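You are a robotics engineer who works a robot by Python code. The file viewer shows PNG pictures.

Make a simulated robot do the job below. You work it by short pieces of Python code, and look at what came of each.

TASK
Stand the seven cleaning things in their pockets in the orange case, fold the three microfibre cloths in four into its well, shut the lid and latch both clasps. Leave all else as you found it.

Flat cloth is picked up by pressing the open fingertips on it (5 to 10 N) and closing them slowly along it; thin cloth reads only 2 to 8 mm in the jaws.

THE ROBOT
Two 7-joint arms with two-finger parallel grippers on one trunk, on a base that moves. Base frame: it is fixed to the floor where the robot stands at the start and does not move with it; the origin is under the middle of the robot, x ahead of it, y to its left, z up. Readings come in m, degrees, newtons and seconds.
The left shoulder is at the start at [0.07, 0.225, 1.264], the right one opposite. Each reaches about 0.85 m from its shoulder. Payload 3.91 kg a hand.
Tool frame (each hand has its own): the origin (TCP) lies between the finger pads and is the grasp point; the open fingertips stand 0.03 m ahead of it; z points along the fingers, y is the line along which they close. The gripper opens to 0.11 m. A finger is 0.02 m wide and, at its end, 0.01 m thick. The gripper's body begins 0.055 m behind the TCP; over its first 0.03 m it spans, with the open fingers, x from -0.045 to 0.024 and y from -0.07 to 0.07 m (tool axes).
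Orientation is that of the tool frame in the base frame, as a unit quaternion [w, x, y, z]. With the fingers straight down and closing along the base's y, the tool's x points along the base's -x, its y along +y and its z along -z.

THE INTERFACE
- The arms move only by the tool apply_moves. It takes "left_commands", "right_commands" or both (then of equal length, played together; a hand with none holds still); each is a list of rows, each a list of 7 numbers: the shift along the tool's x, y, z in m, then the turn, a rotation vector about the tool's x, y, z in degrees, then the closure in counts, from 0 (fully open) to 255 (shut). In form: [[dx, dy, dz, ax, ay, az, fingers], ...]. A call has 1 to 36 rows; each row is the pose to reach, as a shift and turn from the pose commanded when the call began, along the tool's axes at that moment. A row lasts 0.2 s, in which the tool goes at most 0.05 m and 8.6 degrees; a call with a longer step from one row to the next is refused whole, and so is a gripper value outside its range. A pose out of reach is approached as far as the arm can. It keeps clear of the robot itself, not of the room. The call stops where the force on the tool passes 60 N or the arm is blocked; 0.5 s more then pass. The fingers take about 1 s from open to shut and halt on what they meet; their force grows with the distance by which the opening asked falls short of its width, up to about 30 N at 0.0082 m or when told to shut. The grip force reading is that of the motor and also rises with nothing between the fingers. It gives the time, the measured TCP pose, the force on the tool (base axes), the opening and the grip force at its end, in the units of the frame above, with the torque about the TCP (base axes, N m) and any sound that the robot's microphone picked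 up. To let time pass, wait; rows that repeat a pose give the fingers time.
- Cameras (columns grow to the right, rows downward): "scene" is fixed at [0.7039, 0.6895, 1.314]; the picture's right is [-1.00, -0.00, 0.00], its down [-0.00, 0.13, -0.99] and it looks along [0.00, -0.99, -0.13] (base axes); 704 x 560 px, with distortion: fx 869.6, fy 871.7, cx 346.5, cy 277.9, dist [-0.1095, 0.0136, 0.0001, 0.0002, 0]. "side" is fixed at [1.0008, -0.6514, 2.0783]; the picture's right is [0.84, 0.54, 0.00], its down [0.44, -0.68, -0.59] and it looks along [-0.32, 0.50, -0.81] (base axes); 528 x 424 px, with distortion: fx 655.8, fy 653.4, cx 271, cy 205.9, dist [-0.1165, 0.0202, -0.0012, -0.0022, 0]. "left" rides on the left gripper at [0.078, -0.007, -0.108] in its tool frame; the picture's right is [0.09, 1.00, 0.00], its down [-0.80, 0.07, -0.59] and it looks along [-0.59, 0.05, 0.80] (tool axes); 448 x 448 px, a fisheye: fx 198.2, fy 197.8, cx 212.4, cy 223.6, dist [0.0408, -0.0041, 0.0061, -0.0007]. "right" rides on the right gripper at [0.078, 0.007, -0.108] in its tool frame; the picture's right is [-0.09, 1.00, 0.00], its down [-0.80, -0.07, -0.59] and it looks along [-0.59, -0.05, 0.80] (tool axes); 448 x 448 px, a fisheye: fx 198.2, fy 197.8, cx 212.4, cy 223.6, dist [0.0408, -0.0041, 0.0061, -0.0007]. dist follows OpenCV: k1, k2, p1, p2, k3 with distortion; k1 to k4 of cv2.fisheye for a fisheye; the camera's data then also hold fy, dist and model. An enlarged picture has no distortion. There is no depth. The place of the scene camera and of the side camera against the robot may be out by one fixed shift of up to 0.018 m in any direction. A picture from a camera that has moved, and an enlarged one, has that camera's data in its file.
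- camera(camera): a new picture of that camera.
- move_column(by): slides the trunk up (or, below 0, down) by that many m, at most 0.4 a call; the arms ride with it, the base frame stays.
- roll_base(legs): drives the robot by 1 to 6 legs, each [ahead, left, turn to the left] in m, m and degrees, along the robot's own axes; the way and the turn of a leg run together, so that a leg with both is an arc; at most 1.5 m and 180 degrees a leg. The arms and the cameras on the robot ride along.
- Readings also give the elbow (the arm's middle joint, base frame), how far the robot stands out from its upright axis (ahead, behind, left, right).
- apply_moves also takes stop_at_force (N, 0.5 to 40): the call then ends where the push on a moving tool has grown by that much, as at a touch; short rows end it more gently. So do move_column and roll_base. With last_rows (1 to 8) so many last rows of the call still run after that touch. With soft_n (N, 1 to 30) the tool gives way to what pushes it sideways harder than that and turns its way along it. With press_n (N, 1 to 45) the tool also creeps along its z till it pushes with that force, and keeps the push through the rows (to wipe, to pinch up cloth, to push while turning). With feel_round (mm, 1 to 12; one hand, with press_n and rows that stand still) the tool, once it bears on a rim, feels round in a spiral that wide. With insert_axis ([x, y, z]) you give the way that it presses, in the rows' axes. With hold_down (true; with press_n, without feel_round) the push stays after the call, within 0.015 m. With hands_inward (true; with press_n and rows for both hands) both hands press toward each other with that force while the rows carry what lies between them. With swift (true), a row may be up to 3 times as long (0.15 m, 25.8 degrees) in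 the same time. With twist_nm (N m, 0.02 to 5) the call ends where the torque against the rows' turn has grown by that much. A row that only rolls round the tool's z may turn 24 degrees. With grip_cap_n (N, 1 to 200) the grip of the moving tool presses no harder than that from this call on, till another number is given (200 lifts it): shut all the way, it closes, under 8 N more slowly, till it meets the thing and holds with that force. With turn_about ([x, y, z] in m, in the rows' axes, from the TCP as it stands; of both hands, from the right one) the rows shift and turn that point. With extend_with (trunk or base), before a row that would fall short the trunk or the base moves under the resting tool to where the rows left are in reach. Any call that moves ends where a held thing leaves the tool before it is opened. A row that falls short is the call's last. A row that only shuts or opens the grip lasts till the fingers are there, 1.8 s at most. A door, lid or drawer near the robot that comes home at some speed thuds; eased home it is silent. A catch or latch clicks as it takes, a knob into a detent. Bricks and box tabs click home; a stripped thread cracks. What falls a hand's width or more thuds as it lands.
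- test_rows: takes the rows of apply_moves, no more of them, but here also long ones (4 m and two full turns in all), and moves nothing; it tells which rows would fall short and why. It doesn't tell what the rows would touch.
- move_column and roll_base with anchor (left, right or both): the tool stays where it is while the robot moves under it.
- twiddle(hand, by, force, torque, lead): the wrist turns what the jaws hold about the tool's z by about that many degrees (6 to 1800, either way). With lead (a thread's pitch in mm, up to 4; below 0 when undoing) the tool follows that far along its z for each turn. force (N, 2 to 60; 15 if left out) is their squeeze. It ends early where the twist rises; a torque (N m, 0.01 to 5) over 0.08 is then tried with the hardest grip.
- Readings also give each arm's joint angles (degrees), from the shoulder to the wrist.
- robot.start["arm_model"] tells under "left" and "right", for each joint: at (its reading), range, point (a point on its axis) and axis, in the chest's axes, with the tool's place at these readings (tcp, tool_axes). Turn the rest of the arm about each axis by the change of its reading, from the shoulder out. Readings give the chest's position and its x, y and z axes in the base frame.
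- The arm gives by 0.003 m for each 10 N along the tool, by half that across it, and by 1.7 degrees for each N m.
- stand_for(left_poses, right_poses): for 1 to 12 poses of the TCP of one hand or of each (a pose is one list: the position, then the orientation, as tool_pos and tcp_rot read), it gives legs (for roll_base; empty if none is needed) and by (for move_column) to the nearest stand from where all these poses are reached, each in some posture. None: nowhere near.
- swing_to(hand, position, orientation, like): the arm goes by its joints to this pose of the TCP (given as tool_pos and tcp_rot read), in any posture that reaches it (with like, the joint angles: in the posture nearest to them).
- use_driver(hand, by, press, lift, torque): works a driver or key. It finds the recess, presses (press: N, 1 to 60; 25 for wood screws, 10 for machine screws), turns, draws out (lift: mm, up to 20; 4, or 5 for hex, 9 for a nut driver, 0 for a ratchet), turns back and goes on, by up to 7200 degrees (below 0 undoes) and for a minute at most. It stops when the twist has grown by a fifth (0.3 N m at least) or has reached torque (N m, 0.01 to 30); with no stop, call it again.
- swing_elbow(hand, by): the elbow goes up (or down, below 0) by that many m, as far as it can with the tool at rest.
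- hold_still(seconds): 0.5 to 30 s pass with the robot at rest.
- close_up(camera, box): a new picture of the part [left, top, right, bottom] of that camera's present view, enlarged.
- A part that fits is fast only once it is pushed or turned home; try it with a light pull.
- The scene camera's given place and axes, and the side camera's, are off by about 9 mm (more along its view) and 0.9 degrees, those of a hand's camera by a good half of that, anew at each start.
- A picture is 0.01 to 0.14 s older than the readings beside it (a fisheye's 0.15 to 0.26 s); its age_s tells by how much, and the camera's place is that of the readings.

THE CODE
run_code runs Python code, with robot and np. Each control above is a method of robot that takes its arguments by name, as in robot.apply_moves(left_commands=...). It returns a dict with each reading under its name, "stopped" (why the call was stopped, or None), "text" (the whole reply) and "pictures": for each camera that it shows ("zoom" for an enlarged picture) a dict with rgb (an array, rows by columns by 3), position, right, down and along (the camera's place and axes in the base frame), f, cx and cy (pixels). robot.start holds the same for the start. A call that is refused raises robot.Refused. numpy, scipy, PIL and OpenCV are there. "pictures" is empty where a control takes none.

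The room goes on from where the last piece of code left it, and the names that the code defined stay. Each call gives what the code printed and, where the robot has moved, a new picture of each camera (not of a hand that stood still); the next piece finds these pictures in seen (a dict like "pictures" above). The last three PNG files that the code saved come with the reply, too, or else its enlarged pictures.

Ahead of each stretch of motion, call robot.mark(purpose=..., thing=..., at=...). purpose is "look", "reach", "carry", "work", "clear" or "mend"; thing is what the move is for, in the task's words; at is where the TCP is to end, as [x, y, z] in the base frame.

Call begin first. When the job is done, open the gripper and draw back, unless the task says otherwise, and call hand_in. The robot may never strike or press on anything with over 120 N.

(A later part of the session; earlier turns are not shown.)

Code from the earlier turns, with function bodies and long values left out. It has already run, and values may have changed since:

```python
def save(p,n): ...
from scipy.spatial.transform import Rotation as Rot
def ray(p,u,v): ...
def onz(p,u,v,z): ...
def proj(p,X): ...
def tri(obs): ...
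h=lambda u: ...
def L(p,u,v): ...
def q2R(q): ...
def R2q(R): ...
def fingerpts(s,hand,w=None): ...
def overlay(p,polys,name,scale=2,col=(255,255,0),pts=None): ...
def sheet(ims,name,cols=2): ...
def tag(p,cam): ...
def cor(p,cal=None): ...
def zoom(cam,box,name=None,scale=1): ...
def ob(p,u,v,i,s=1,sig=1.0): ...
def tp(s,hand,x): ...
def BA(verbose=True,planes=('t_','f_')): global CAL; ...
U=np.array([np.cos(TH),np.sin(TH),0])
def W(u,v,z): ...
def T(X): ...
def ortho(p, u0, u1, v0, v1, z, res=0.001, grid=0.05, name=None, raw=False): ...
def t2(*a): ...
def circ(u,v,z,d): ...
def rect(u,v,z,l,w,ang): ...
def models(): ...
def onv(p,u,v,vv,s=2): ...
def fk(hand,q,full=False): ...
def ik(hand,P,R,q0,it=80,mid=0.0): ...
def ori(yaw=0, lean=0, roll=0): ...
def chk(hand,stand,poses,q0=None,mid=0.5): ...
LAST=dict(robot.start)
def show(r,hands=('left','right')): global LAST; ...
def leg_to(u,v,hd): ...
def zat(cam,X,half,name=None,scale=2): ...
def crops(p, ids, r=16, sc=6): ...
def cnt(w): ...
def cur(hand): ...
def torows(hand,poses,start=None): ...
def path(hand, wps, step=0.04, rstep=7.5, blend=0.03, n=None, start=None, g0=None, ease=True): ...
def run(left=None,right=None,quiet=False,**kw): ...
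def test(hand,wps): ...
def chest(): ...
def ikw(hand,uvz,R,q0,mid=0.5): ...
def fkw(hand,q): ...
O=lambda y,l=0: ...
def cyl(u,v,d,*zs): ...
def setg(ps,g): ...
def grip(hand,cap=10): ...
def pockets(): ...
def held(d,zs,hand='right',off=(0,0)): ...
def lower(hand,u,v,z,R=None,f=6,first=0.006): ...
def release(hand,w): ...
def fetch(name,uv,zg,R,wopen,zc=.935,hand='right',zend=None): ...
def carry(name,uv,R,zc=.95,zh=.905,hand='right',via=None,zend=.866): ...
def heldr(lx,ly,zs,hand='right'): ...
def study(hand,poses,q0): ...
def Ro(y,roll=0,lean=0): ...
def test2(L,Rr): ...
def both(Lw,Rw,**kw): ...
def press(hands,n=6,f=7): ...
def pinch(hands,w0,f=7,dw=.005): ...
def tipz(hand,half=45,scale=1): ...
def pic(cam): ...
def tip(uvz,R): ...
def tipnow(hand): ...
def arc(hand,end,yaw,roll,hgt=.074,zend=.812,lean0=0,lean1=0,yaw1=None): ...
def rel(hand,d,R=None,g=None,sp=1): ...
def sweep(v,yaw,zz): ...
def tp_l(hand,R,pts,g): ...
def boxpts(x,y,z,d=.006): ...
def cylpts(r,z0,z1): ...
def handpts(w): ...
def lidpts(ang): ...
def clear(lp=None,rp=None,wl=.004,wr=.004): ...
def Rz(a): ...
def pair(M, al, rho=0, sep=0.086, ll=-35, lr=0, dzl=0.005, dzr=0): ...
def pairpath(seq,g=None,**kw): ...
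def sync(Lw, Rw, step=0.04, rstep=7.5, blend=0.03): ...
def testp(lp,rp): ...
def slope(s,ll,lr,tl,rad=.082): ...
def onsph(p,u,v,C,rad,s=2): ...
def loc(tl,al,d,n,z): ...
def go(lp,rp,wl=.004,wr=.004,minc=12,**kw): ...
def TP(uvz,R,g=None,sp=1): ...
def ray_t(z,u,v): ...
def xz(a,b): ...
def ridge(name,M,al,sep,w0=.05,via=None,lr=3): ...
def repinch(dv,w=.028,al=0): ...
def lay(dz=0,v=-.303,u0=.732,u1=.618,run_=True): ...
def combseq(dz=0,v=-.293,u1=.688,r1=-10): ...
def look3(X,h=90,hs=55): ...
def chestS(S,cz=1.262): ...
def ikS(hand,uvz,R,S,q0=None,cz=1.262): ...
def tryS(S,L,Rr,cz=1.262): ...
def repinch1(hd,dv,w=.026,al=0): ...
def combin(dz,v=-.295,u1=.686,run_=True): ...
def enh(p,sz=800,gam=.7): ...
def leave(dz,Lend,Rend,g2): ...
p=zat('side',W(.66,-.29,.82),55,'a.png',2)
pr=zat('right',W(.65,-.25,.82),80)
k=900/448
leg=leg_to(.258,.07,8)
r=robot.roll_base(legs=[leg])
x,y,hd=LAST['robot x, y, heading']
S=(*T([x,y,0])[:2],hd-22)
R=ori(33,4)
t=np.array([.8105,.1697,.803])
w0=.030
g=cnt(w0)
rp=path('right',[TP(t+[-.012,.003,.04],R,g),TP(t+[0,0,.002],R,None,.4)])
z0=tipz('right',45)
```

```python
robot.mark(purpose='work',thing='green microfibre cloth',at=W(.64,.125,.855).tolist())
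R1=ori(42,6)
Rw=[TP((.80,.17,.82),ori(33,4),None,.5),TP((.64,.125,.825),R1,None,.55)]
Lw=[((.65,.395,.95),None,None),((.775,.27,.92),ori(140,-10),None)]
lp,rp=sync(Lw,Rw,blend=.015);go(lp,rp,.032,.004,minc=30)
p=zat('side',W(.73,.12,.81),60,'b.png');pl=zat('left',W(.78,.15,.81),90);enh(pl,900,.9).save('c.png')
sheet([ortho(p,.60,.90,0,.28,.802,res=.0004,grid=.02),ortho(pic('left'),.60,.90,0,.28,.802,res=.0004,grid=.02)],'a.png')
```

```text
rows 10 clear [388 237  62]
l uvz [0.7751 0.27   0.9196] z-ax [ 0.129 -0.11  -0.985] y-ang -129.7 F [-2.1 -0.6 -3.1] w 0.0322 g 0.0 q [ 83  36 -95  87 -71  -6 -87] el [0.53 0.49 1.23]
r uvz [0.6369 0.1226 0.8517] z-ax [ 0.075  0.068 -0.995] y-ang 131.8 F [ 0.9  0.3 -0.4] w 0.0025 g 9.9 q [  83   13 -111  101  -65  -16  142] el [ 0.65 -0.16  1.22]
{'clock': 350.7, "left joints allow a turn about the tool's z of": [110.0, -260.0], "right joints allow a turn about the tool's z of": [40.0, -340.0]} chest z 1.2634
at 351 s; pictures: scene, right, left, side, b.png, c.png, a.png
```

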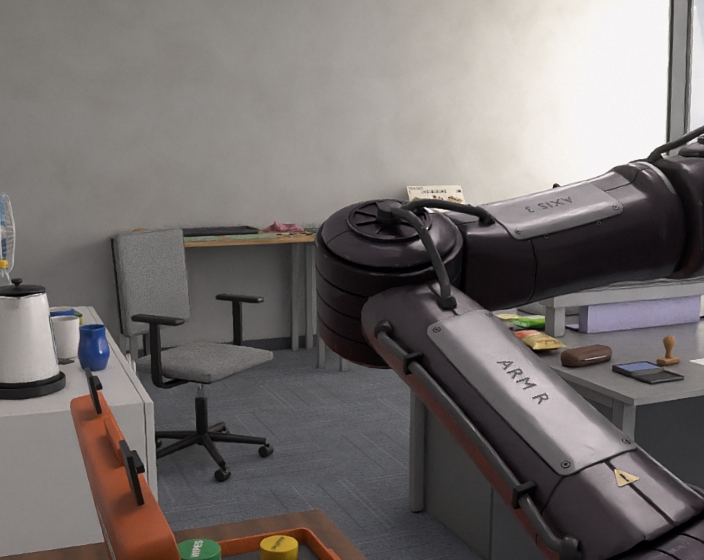

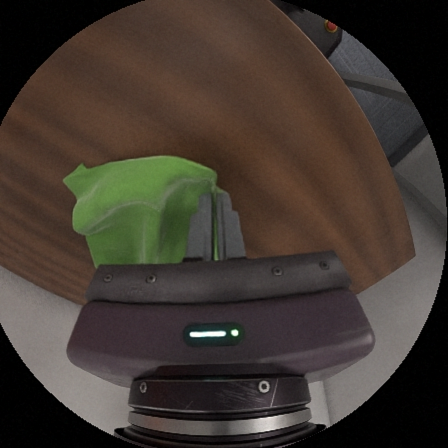

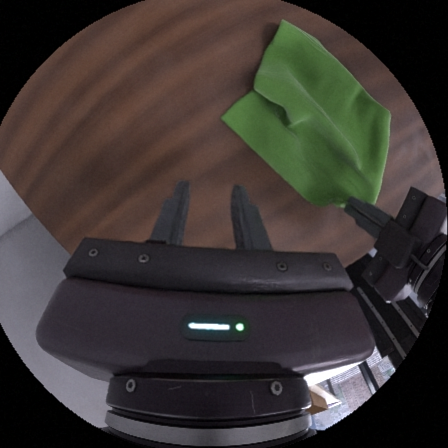

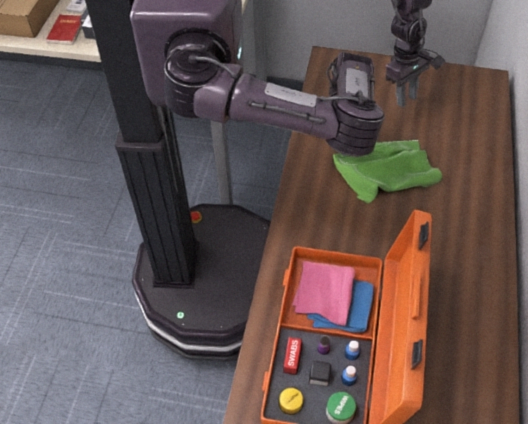

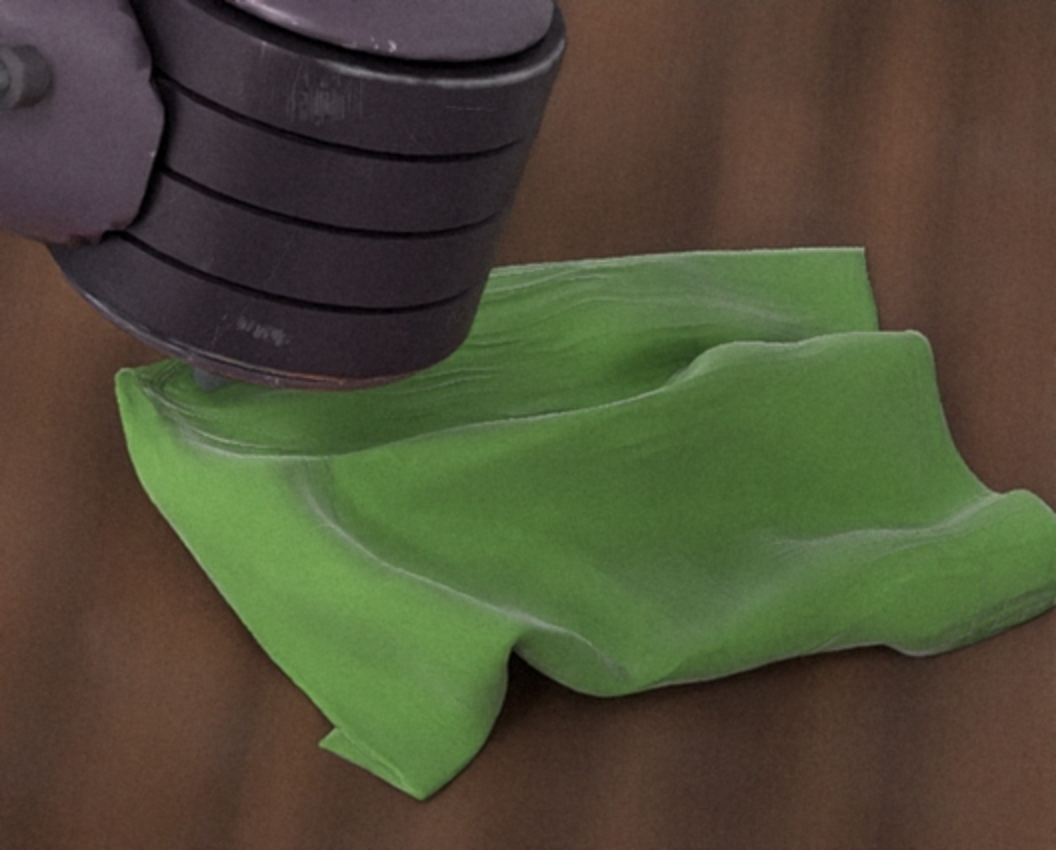

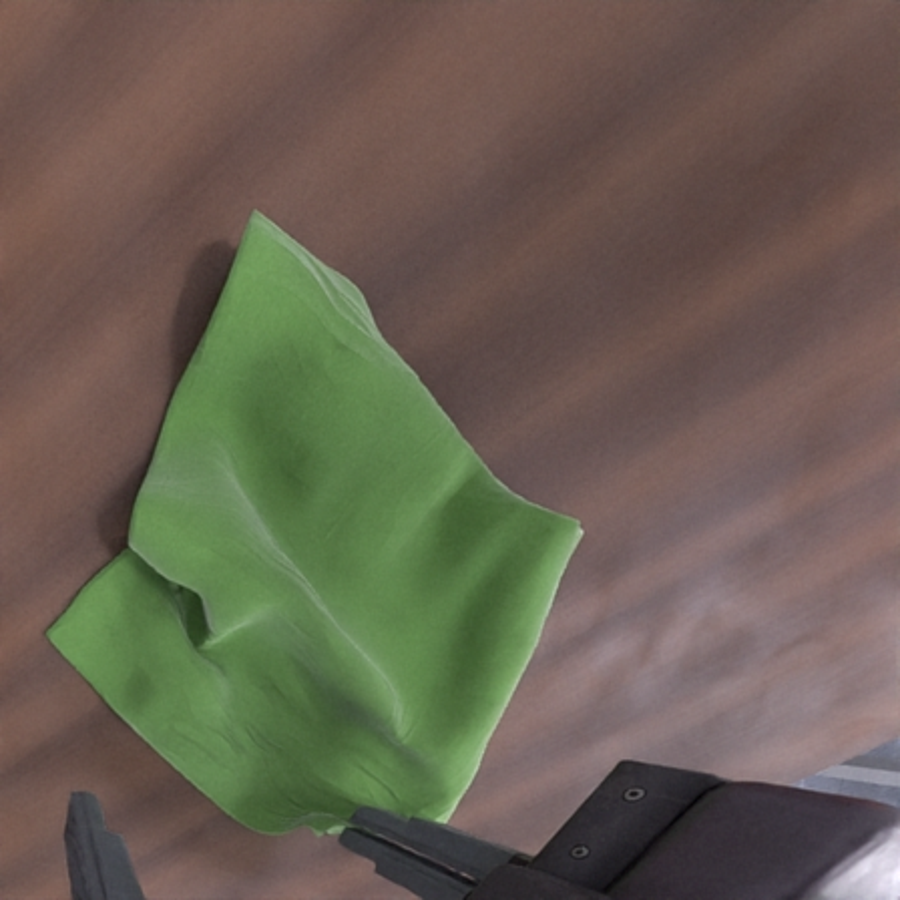

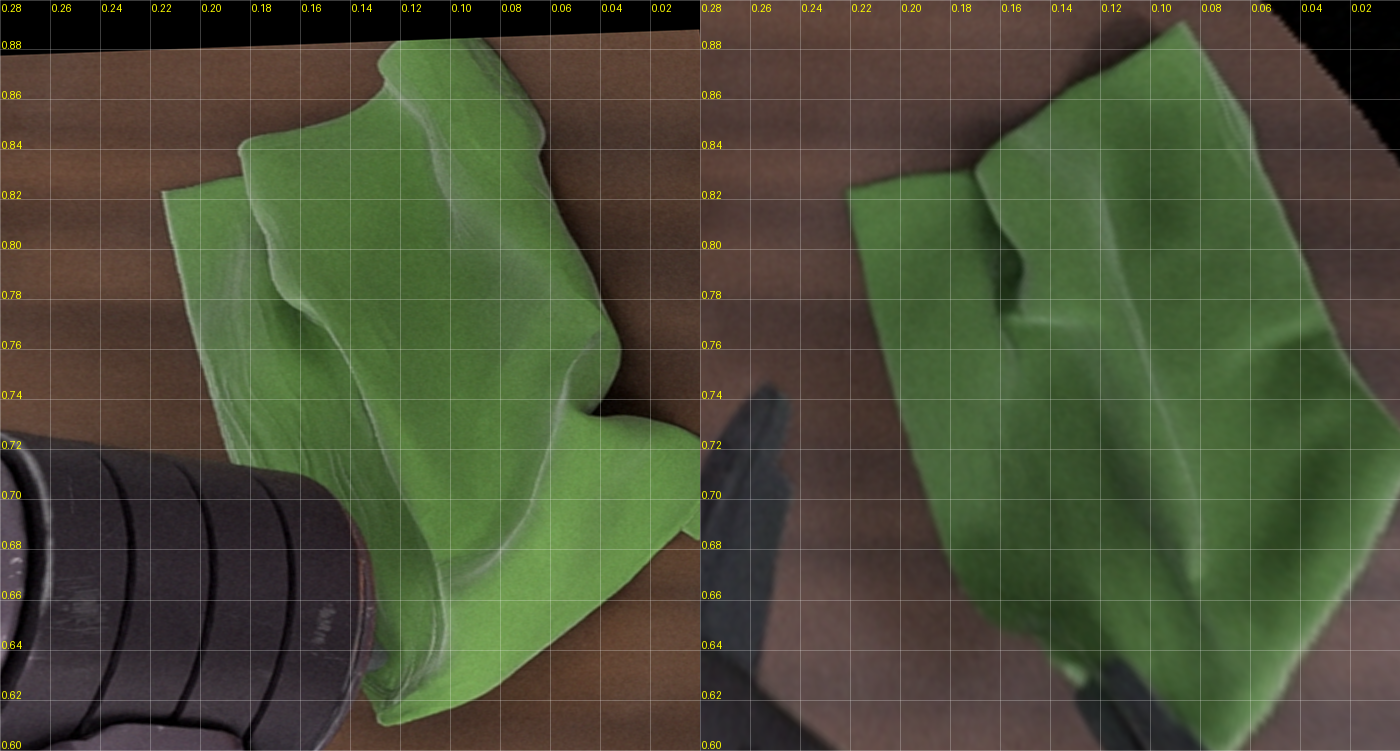

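```python
R=ori(144,-4);t=np.array([.8085,.1995,.803]);w0=.028;g=cnt(w0)
robot.mark(purpose='reach',thing='green microfibre cloth',at=W(*tip(t,R)).tolist())
lp=path('left',[TP(t+[-.002,.008,.035],R,g),TP(t+[0,0,.002],R,None,.4)])
rp=[(*cur('right'),255)]*len(lp);print(clear(lp,rp,w0).min(1))
go(lp,None,w0,w0)
z0=tipz('left',45)
press(['left'],4,7)
robot.mark(purpose='work',thing='green microfibre cloth',at=LAST['left_tool_pos'])
pinch(['left'],w0,7,.009);print(tipnow('left'))
sheet([z0,tipz('left',45)],'a.png');zat('side',W(.76,.14,.81),60,'b.png');
```

```text
[321 236  68]
rows 6 clear [321]
l uvz [0.8067 0.2008 0.8354] z-ax [ 0.062 -0.041 -0.997] y-ang -126.2 F [-2.  -0.3 -1.8] w 0.0292 g 0.0 q [  76   13 -100   61  -68   -6  -87] el [0.58 0.38 1.19]
{'clock': 353.0, "left joints allow a turn about the tool's z of": [110.0, -360.0]} chest z 1.2634
l uvz [0.8077 0.2002 0.832 ] z-ax [ 0.06  -0.04  -0.997] y-ang -126.2 F [-2.7  1.   7. ] w 0.0281 g 0.0 q [  76   12 -100   59  -68   -6  -87] el [0.58 0.38 1.19]
{'clock': 354.2, "left joints allow a turn about the tool's z of": [110.0, -360.0]} chest z 1.2635
l uvz [0.8082 0.2001 0.8322] z-ax [ 0.062 -0.041 -0.997] y-ang -126.2 F [-1.4  0.7  5.5] w 0.0 g 2.4 q [  76   12 -100   59  -68   -6  -87] el [0.58 0.38 1.19]
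{'clock': 360.6, "left joints allow a turn about the tool's z of": [110.0, -360.0]} chest z 1.2635
[0.8101 0.1989 0.8023]
at 361 s; pictures: scene, left, side, a.png, b.png
```

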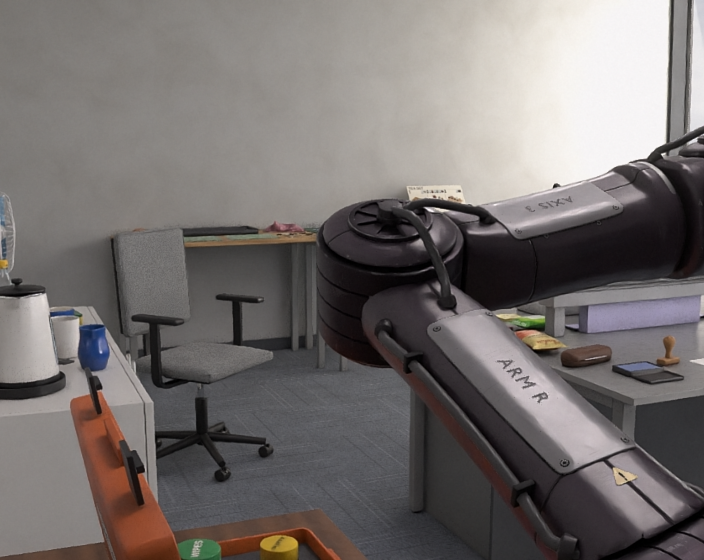

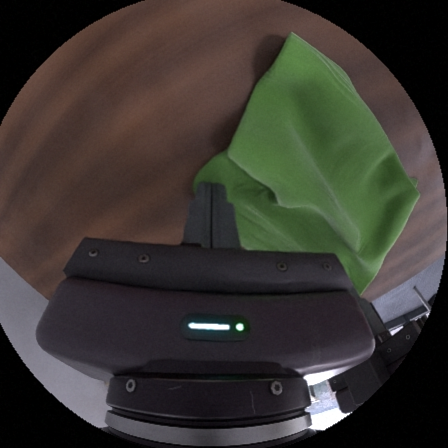

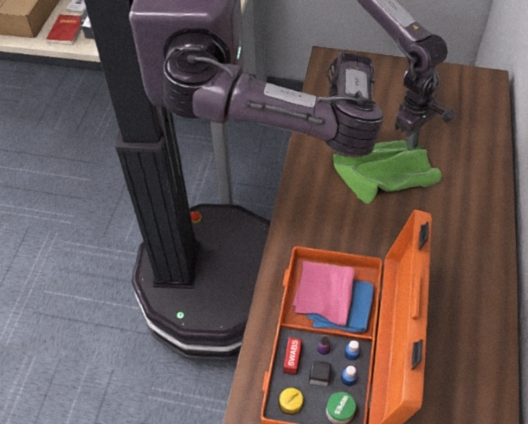

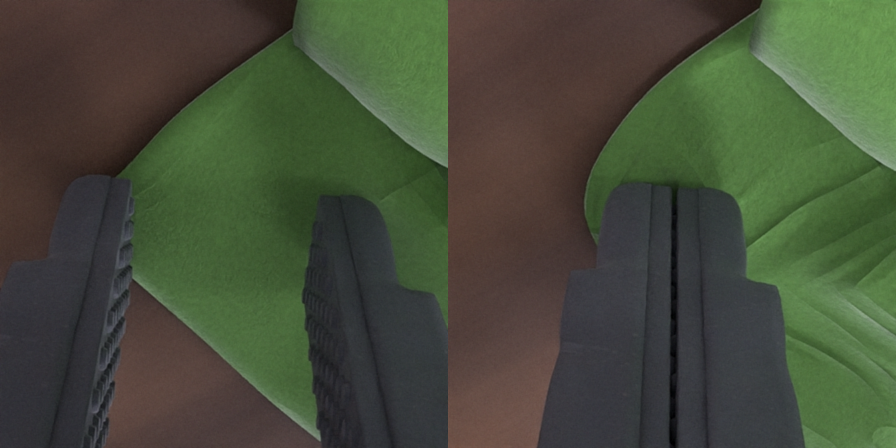

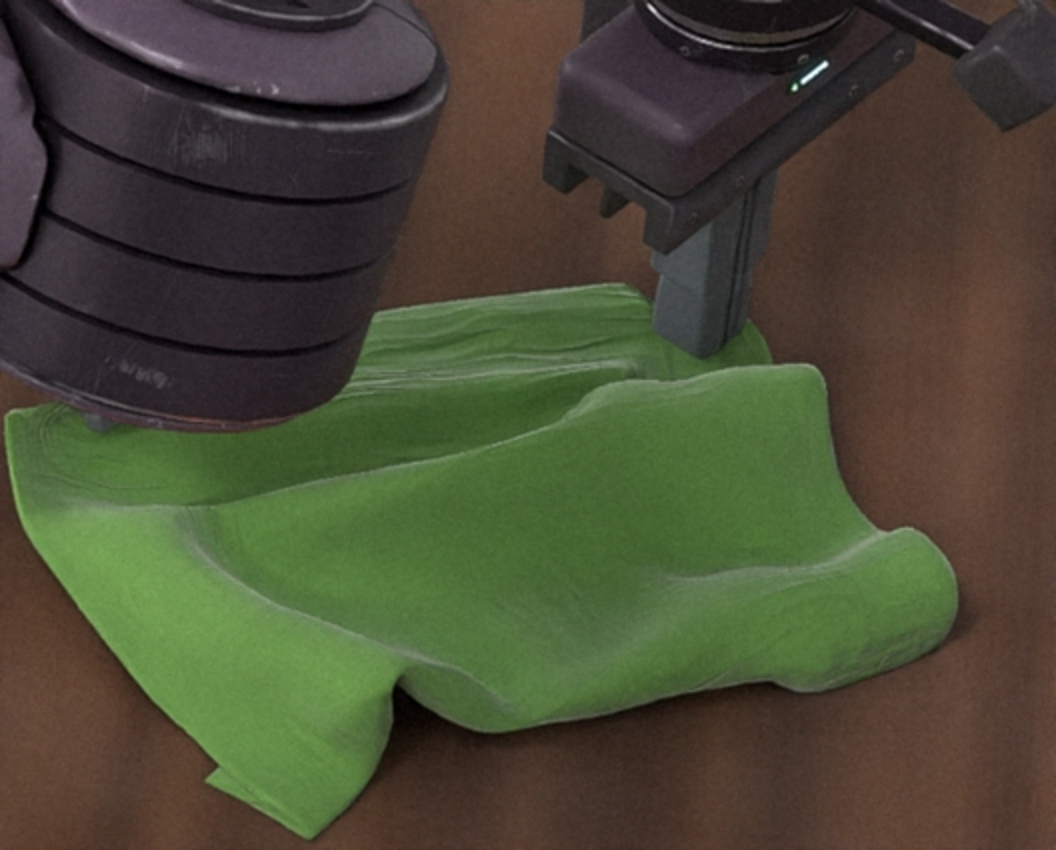

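```python
robot.mark(purpose='mend',thing='green microfibre cloth',at=W(.805,.20,.85).tolist())
pl_,Rl=cur('left');pr_,Rr_=cur('right');g=cnt(.036)
lp=[(pl_+[0,0,.008],Rl,255),(pl_+[0,0,.018],Rl,g),(pl_+[0,0,.022],Rl,g),(pl_+[0,0,.022],Rl,g)]
d=W(.92,.39,0)
rp=[(pr_+d*s+[0,0,s*.3],Rr_,255) for s in(.004,.011,.018,.02)]
go(lp,rp,.036,.004,minc=20)
pl=zat('left',W(.81,.195,.803),42);p=zat('side',W(.80,.19,.805),22)
sheet([enh(pl,800,.8),enh(p,1000,.8)],'a.png')
ortho(pic('left'),.74,.86,.14,.26,.803,res=.0002,grid=.01,name='b.png');
```

```text
rows 4 clear [319 237  50]
l uvz [0.8078 0.2012 0.8503] z-ax [ 0.059 -0.042 -0.997] y-ang -126.2 F [-1.3  0.1 -2.8] w 0.0361 g 0.1 q [ 78  14 -99  62 -70  -6 -86] el [0.58 0.39 1.2 ]
r uvz [0.6555 0.1304 0.8571] z-ax [ 0.073  0.068 -0.995] y-ang 131.8 F [ 0.4 -1.4 -1. ] w 0.0025 g 10.1 q [  83   12 -110   98  -66  -14  140] el [ 0.66 -0.15  1.22]
{'clock': 362.5, "left joints allow a turn about the tool's z of": [110.0, -270.0], "right joints allow a turn about the tool's z of": [40.0, -330.0]} chest z 1.2634
at 362 s; pictures: scene, right, left, side, a.png, b.png
```

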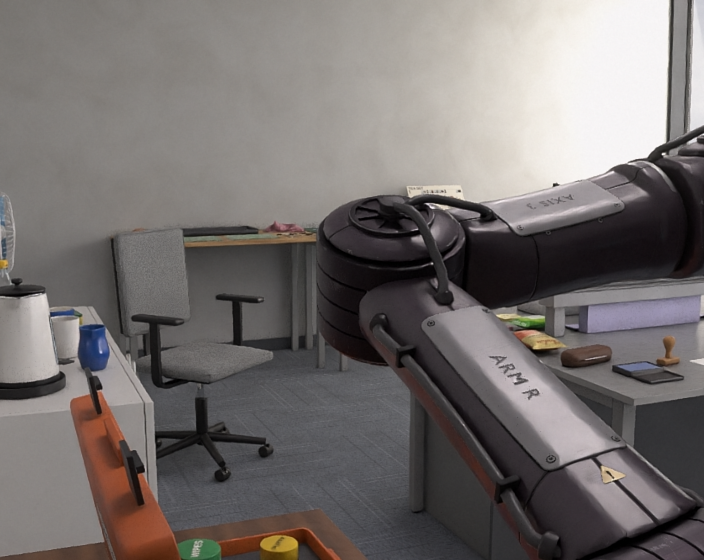

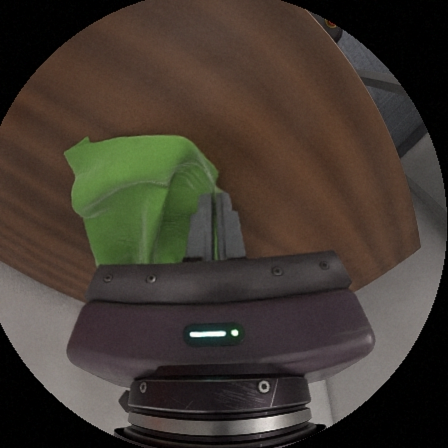

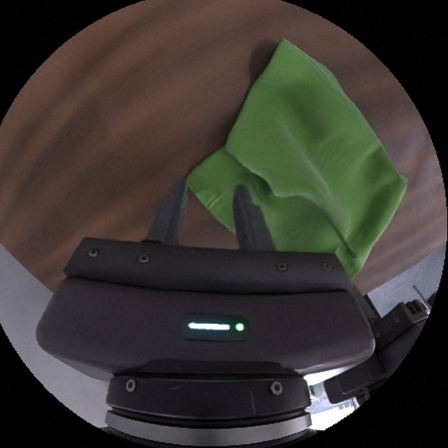

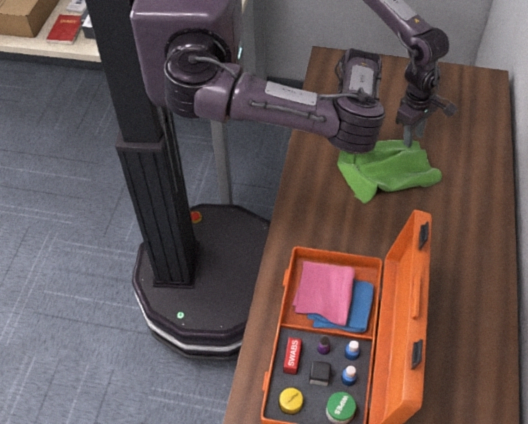

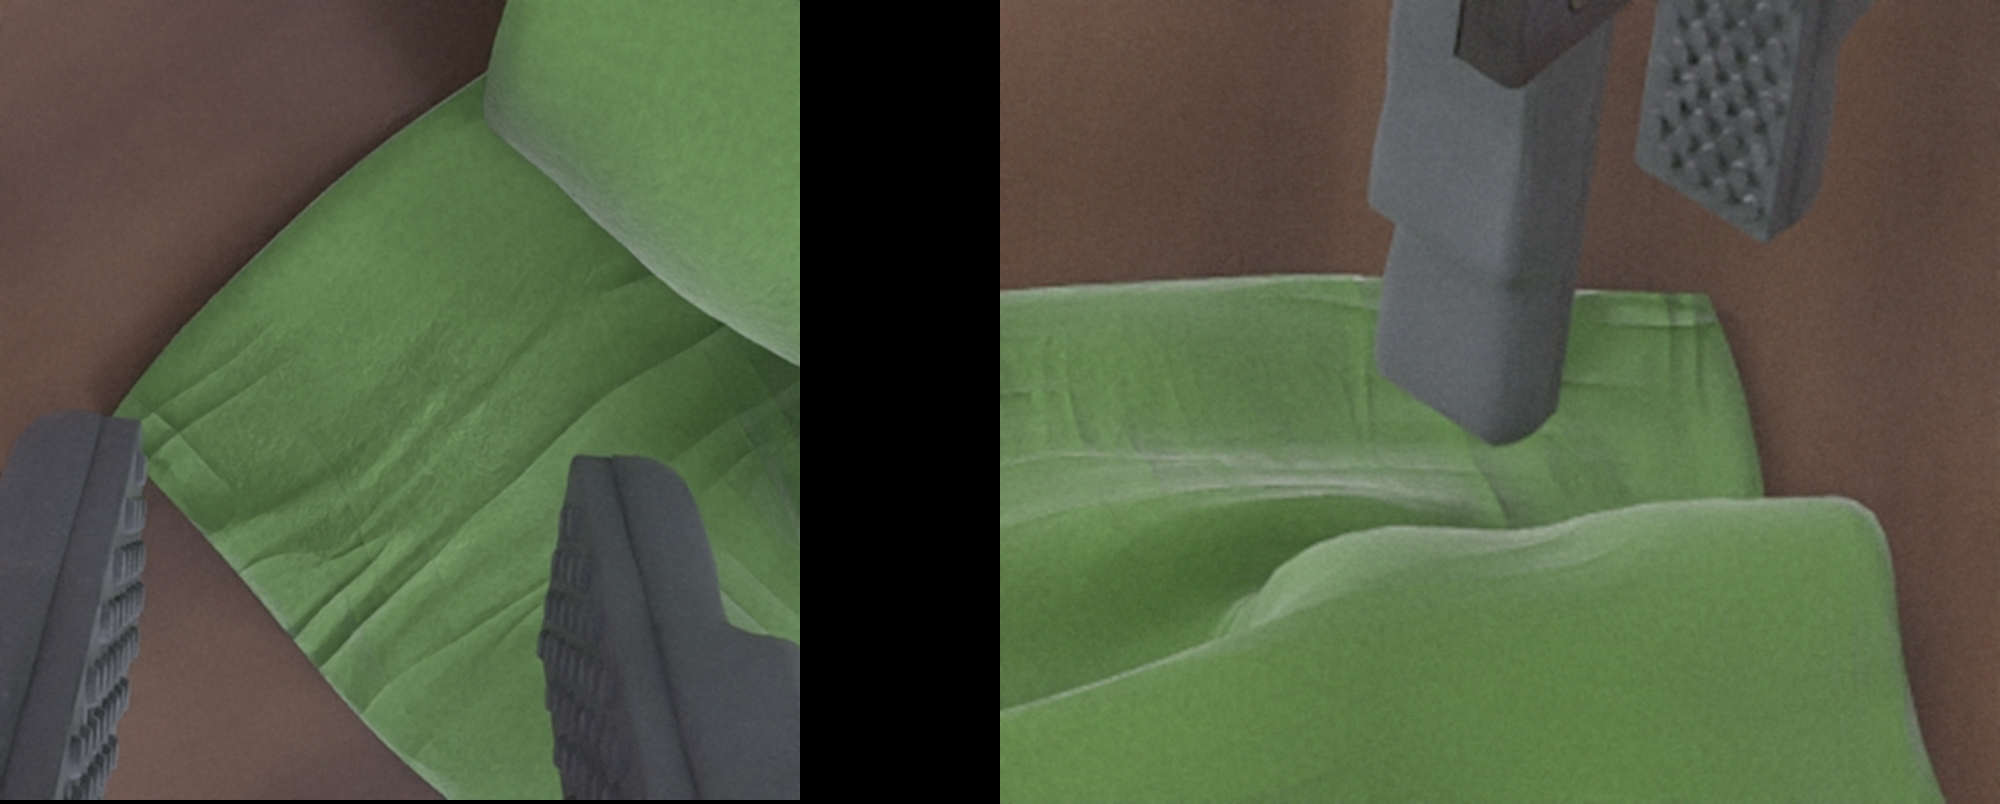

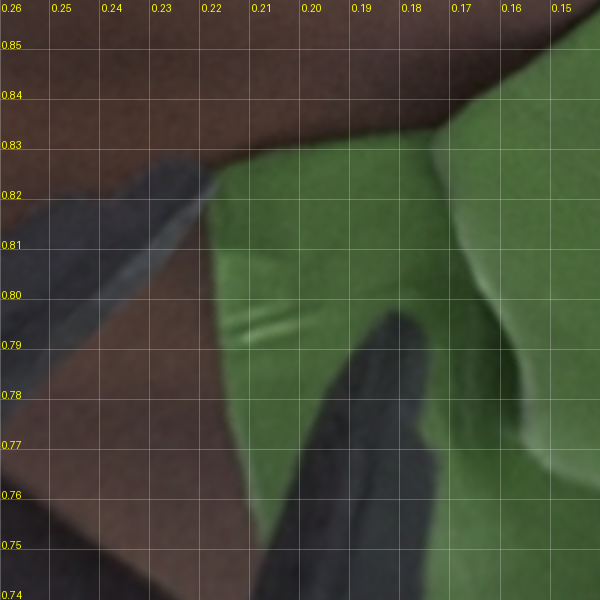

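```python
R=ori(122,0);t=np.array([.7975,.1945,.803]);w0=.036;g=cnt(w0)
robot.mark(purpose='mend',thing='green microfibre cloth',at=W(*tip(t,R)).tolist())
lp=path('left',[TP(t+[0,0,.016],R,g,.4),TP(t+[0,0,.002],R,None,.4)],blend=.015)
rp=[(*cur('right'),255)]*len(lp);c=clear(lp,rp,w0).min(1);print(c);assert c[2]>15
go(lp,None,w0,w0)
press(['left'],4,8)
z0=tipz('left',45)
robot.mark(purpose='work',thing='green microfibre cloth',at=LAST['left_tool_pos'])
pinch(['left'],w0,8,.009);print(tipnow('left'))
sheet([z0,tipz('left',45)],'a.png');zat('side',W(.76,.14,.81),60,'b.png');
```

```text
[283 246  44]
rows 5 clear [283]
l uvz [0.7972 0.194  0.835 ] z-ax [ 0.    -0.003 -1.   ] y-ang -148.0 F [-1.8 -1.6 -0.5] w 0.0361 g 0.1 q [  79    9 -105   58  -70   -1 -105] el [0.58 0.36 1.2 ]
{'clock': 363.9, "left joints allow a turn about the tool's z of": [90.0, -290.0]} chest z 1.2634
l uvz [0.7975 0.194  0.8315] z-ax [ 0.003 -0.003 -1.   ] y-ang -147.9 F [-2.1 -0.4  9.1] w 0.0361 g 0.2 q [  78    8 -105   57  -69   -1 -106] el [0.58 0.36 1.2 ]
{'clock': 364.9, "left joints allow a turn about the tool's z of": [90.0, -300.0]} chest z 1.2635
l uvz [0.7983 0.1934 0.8316] z-ax [ 0.001  0.002 -1.   ] y-ang -148.1 F [-1.9 -0.4  8.1] w 0.0023 g 18.9 q [  78    8 -105   57  -70   -1 -106] el [0.58 0.36 1.2 ]
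{'clock': 370.3, "left joints allow a turn about the tool's z of": [90.0, -290.0]} chest z 1.2634
[0.7983 0.1935 0.8016]
at 370 s; pictures: scene, left, side, a.png, b.png
```

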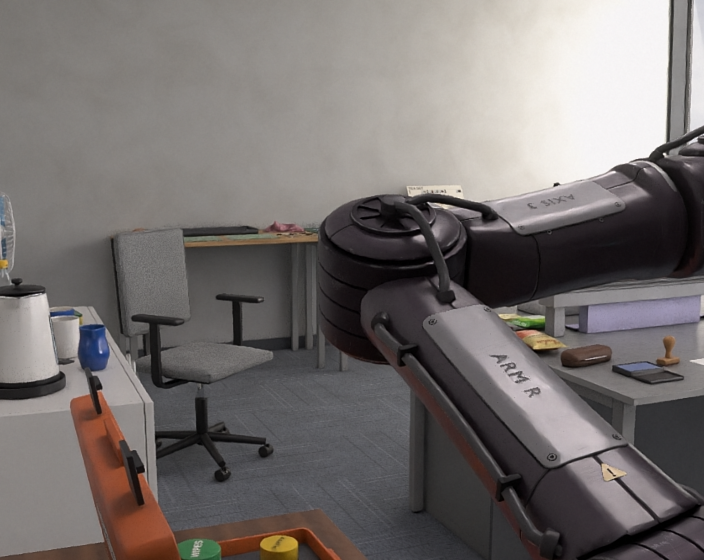

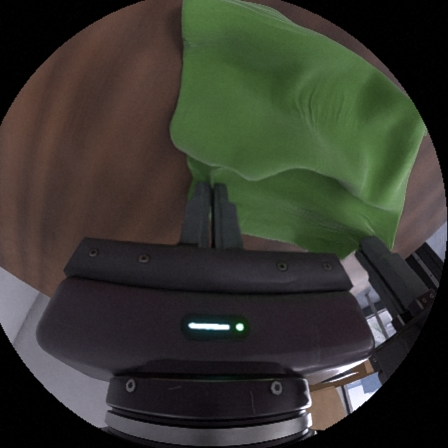

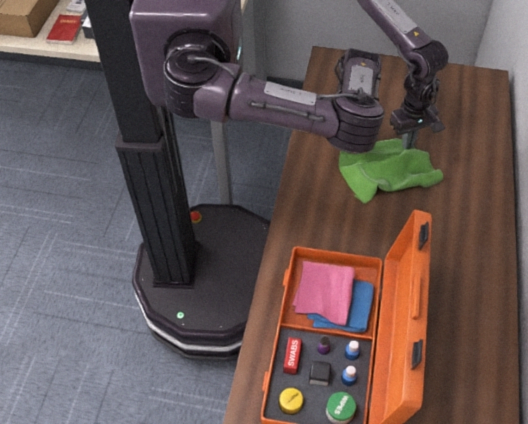

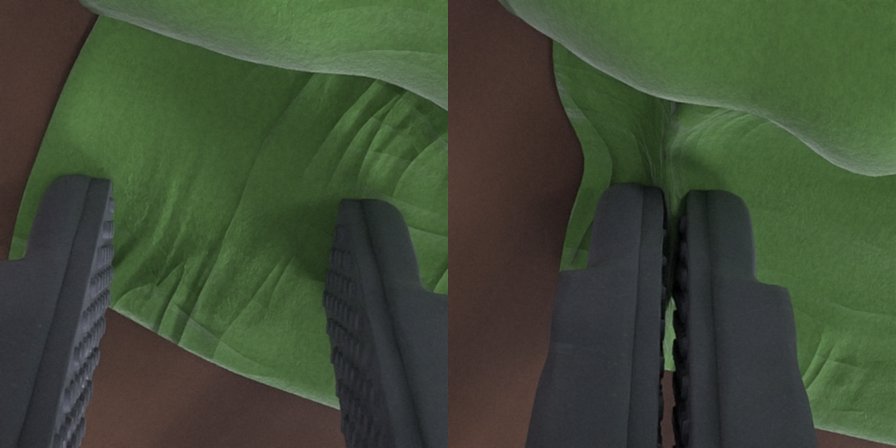

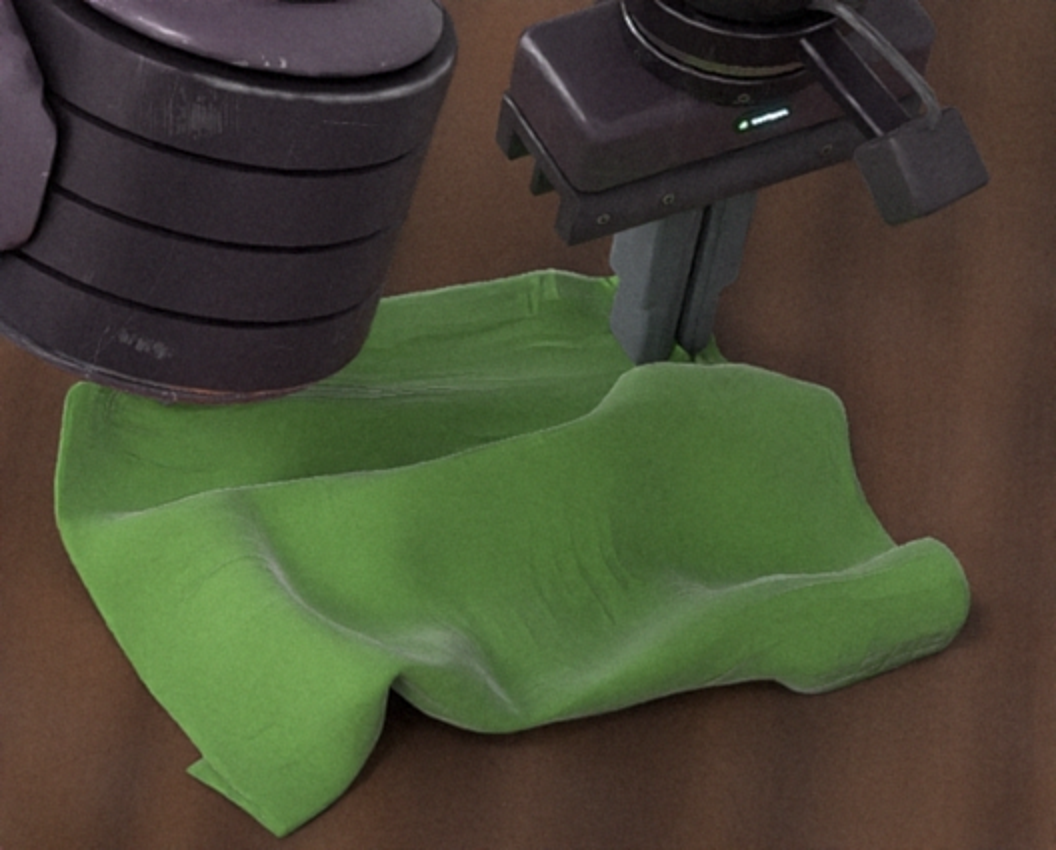

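```python
def gp(M,th,sep,rho=0,yl=115,yr=46):
    d=Rz(th)@U;Q=Rot.from_rotvec(-d*np.radians(rho)).as_matrix()
    Rl,Rr=Q@ori(yl+th,0),Q@ori(yr+th,0)
    return (tip(np.array(M)+T(d)*sep/2,Rl),Rl),(tip(np.array(M)-T(d)*sep/2,Rr),Rr)
def gpath(seq,g=None,**kw):
    Lw,Rw=[],[]
    for s in seq:
        a,b=gp(*s[:4]);sp=s[4] if len(s)>4 else 1
        Lw.append((a[0],a[1],g,sp));Rw.append((b[0],b[1],g,sp))
    return sync(Lw,Rw,**kw)
seq=[((.735,.155,.87),28,.16,0,.6),((.765,.135,.96),55,.165,5,.7),((.835,.115,1.06),90,.168,15,.7)]
lp,rp=gpath(seq,blend=.025);print(clear(lp,rp).min(1));testp(lp,rp)
ps=[gp(*s[:4]) for s in seq+[((.83,.115,1.02),90,.168,15),((.73,.115,.93),90,.168,10),((.625,.115,.805),90,.168,0)]]
tryS(S,[p[0] for p in ps],[p[1] for p in ps])
```

```text
[284 168  29]
every row is in reach
  l [0.806 0.193 0.9  ] [  90    8 -112   62  -70   10  -79] e 0.0 el [0.59 0.36 1.26]
  l [0.81  0.204 0.99 ] [ 103   15 -113   75  -69   16  -46] e 0.0 el [0.57 0.4  1.32]
  l [0.827 0.199 1.089] [ 116   16 -114   82  -69   14   -6] e 0.0 el [0.55 0.4  1.38]
  l [0.822 0.199 1.049] [ 110   17 -112   84  -69    8   -5] e 0.0 el [0.56 0.4  1.36]
  l [0.725 0.199 0.96 ] [ 101   25 -112  102  -68   -3    4] e 0.0 el [0.56 0.44 1.31]
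  l [0.625 0.199 0.835] [  80   27 -110  104  -68  -14    2] e 0.0 el [0.55 0.45 1.21]
  r [0.664 0.117 0.9  ] [  93   11 -112   97  -68    0  109] e 0.0 el [ 0.66 -0.15  1.27]
  r [0.716 0.069 0.99 ] [ 111   16 -117  102  -69   11   80] e 0.0 el [ 0.64 -0.18  1.36]
  r [0.827 0.031 1.089] [ 119   23 -116   92  -71   12   29] e 0.0 el [ 0.62 -0.22  1.39]
  r [0.822 0.031 1.049] [ 113   24 -115   93  -70    6   30] e 0.0 el [ 0.63 -0.22  1.37]
  r [0.725 0.031 0.96 ] [ 103   27 -114  108  -69   -4   41] e 0.0 el [ 0.64 -0.23  1.32]
  r [0.625 0.031 0.835] [  79   28 -111  107  -68  -16   40] e 0.0 el [ 0.64 -0.23  1.21]
at 370 s; pictures: scene, side
```

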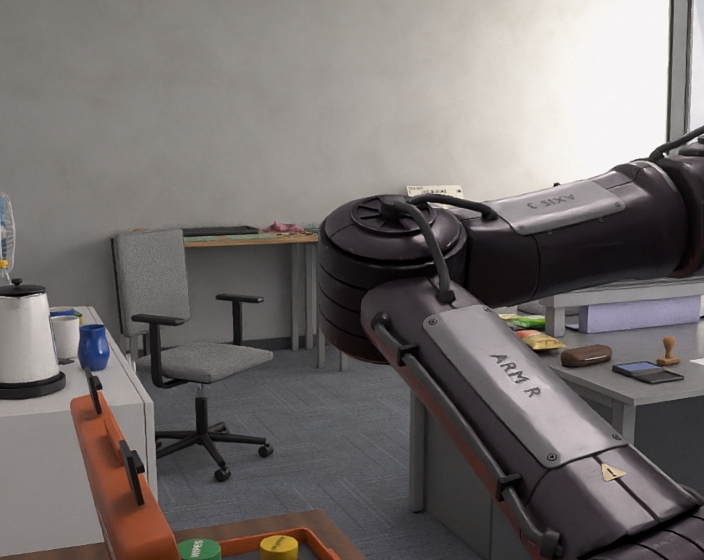

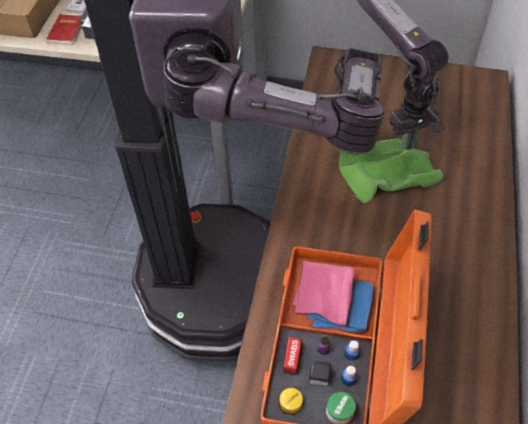

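```python
robot.mark(purpose='work',thing='green microfibre cloth',at=W(.827,.031,1.089).tolist())
go(lp,rp,minc=20)
p=zat('side',W(.835,.115,.95),80,'b.png')
sheet([enh(zat(c,W(.835,.115,.97),120),800,.8) for c in('left','right')],'a.png')
```

```text
rows 15 clear [284 168  29]
l uvz [0.8261 0.1973 1.0857] z-ax [ 0.258 -0.003 -0.966] y-ang -65.5 F [-1.7 -4.6 -1.1] w 0.0023 g 19.6 q [ 115   17 -111   84  -71   12   -5] el [0.55 0.4  1.38]
r uvz [0.8266 0.0322 1.0904] z-ax [ 0.265  0.001 -0.964] y-ang -132.8 F [-0.1  3.  -0.9] w 0.0028 g 10.1 q [ 123   23 -119   94  -69   13   32] el [ 0.61 -0.22  1.41]
{'clock': 373.8, "left joints allow a turn about the tool's z of": [190.0, -180.0], "right joints allow a turn about the tool's z of": [140.0, -210.0]} chest z 1.2628
at 376 s; pictures: scene, right, left, side, b.png, a.png
```

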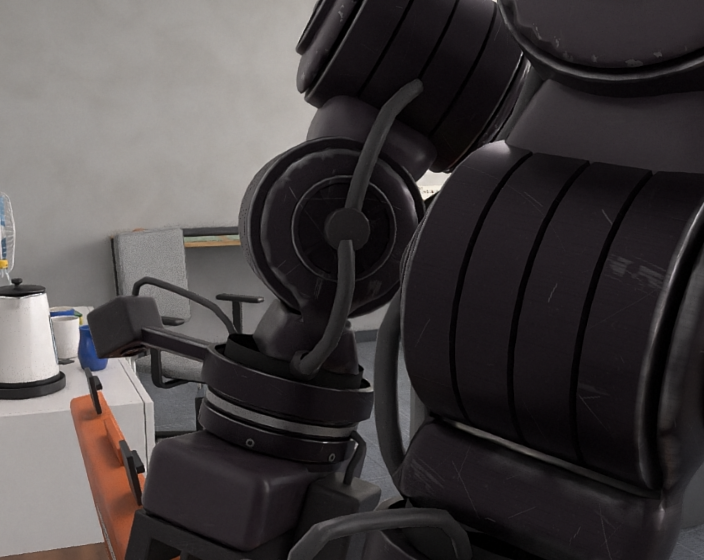

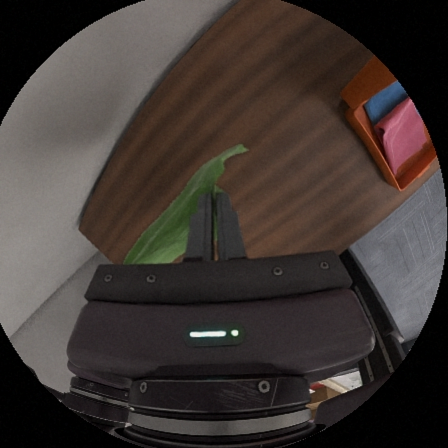

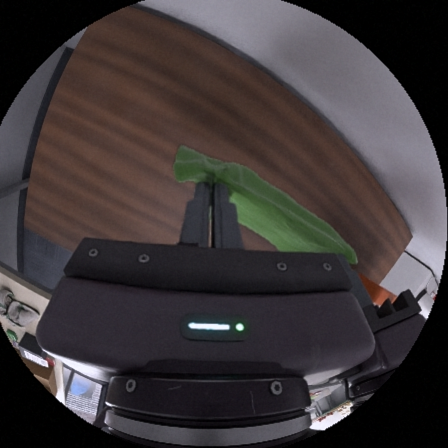

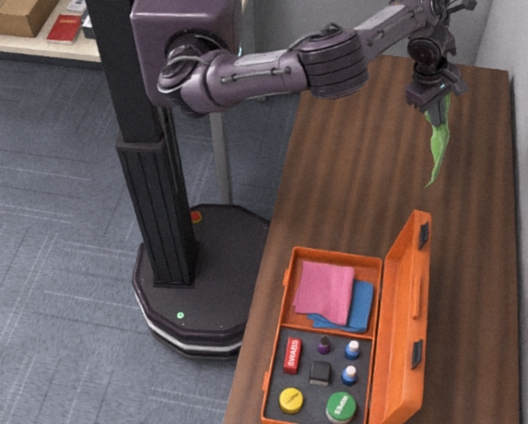

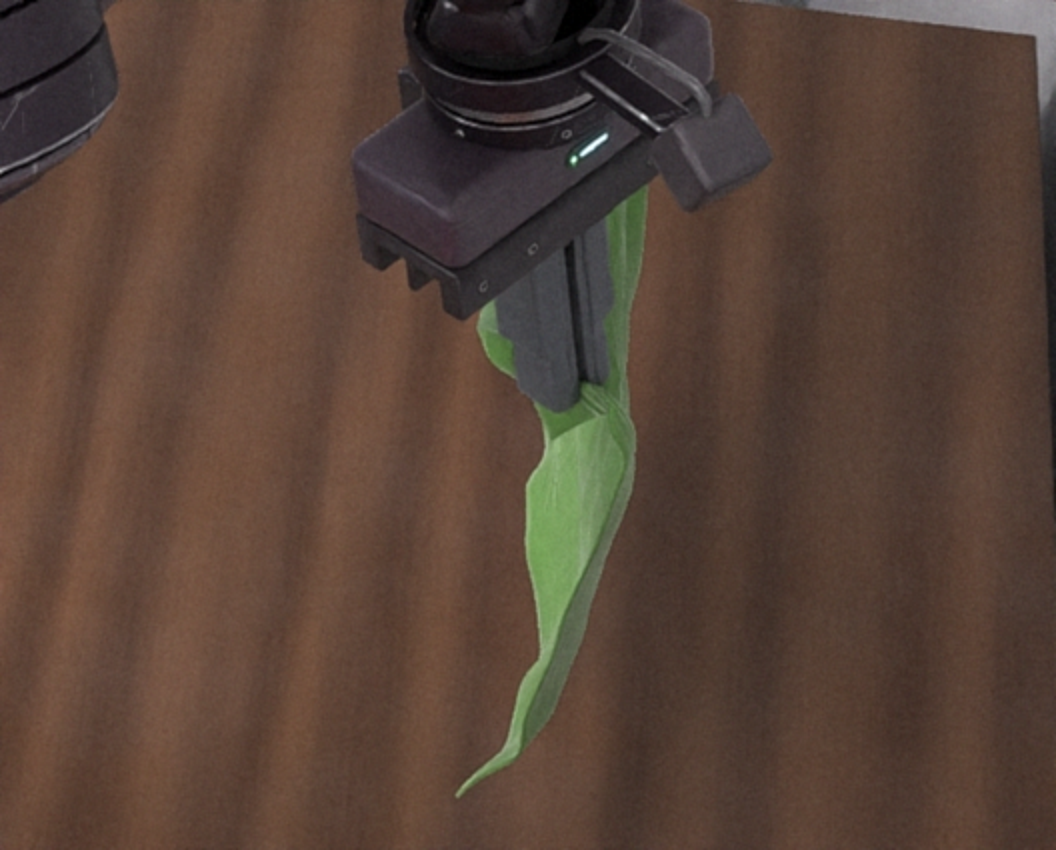

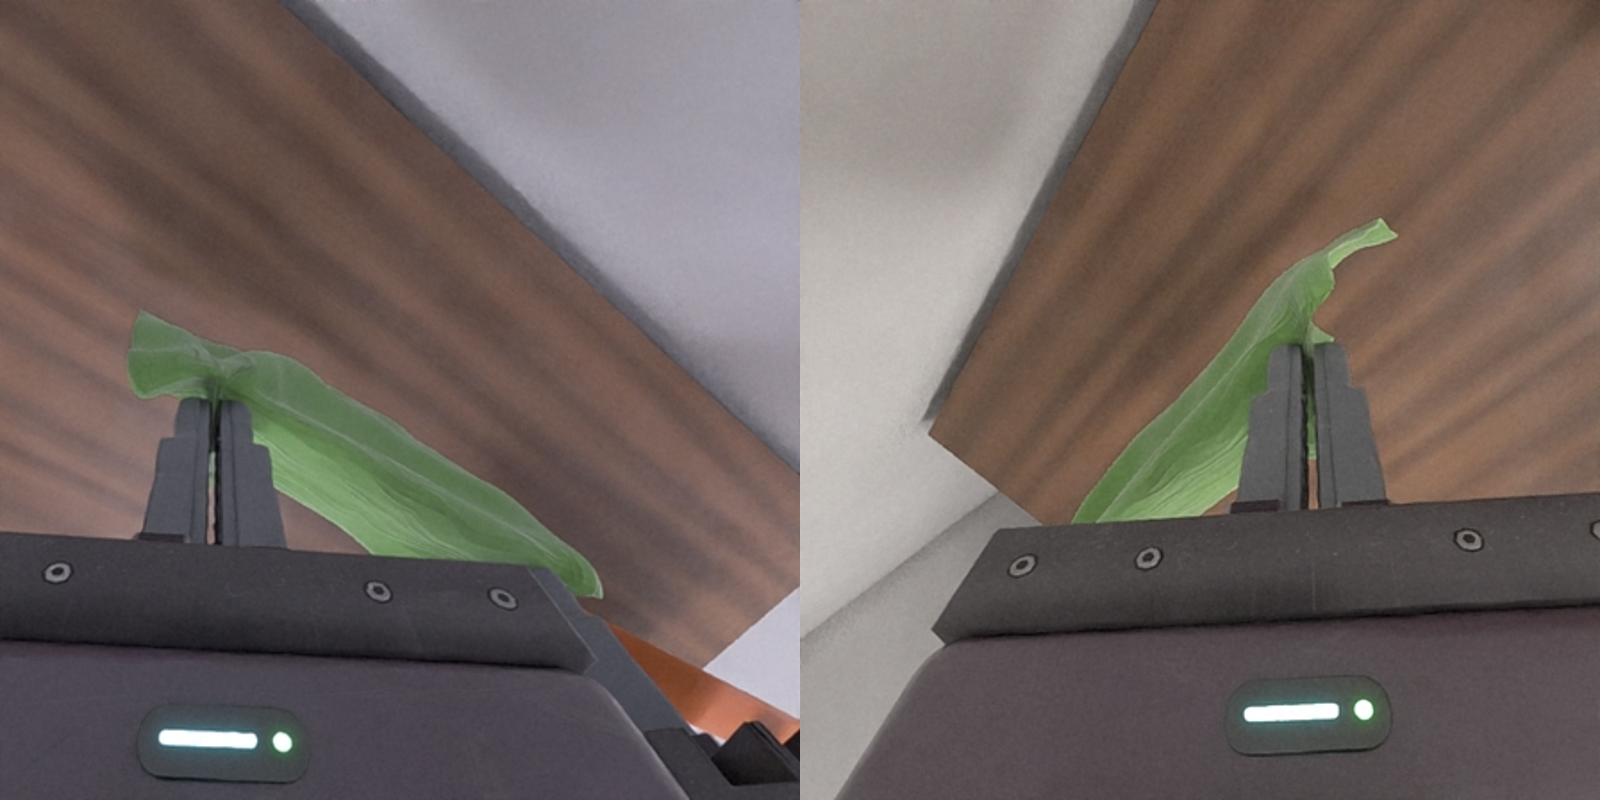

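```python
robot.mark(purpose='work',thing='green microfibre cloth',at=W(.615,.032,.836).tolist())
seq=[((.86,.115,1.052),90,.166,15,.5),((.80,.115,1.03),90,.166,15,.7),((.735,.115,.985),90,.166,12,.7),((.645,.115,.865),90,.166,5,.7),((.61,.115,.807),90,.166,0,.5)]
lp,rp=gpath(seq,blend=.015);go(lp,rp,minc=20)
p=zat('side',W(.72,.115,.80),75,'b.png')
sheet([ortho(pic(c),.56,.9,-.05,.28,.802,res=.0006,grid=.02) for c in('left','right')]+[ortho(p,.56,.9,-.05,.28,.802,res=.0006,grid=.02)],'a.png',3)
```

```text
rows 16 clear [322 148  36]
l uvz [0.6105 0.199  0.8373] z-ax [ 0.004 -0.002 -1.   ] y-ang -64.8 F [-0.2 -5.5 -1.1] w 0.0023 g 19.0 q [  90   24 -124  109  -58  -10   10] el [0.56 0.44 1.25]
r uvz [0.6104 0.0325 0.8368] z-ax [ 0.002  0.011 -1.   ] y-ang -134.1 F [ 1.2  4.1 -0.5] w 0.0028 g 10.0 q [  92   22 -126  113  -56  -12   49] el [ 0.65 -0.21  1.26]
{'clock': 379.9, "left joints allow a turn about the tool's z of": [190.0, -170.0], "right joints allow a turn about the tool's z of": [130.0, -230.0]} chest z 1.2632
at 380 s; pictures: scene, right, left, side, b.png, a.png
```

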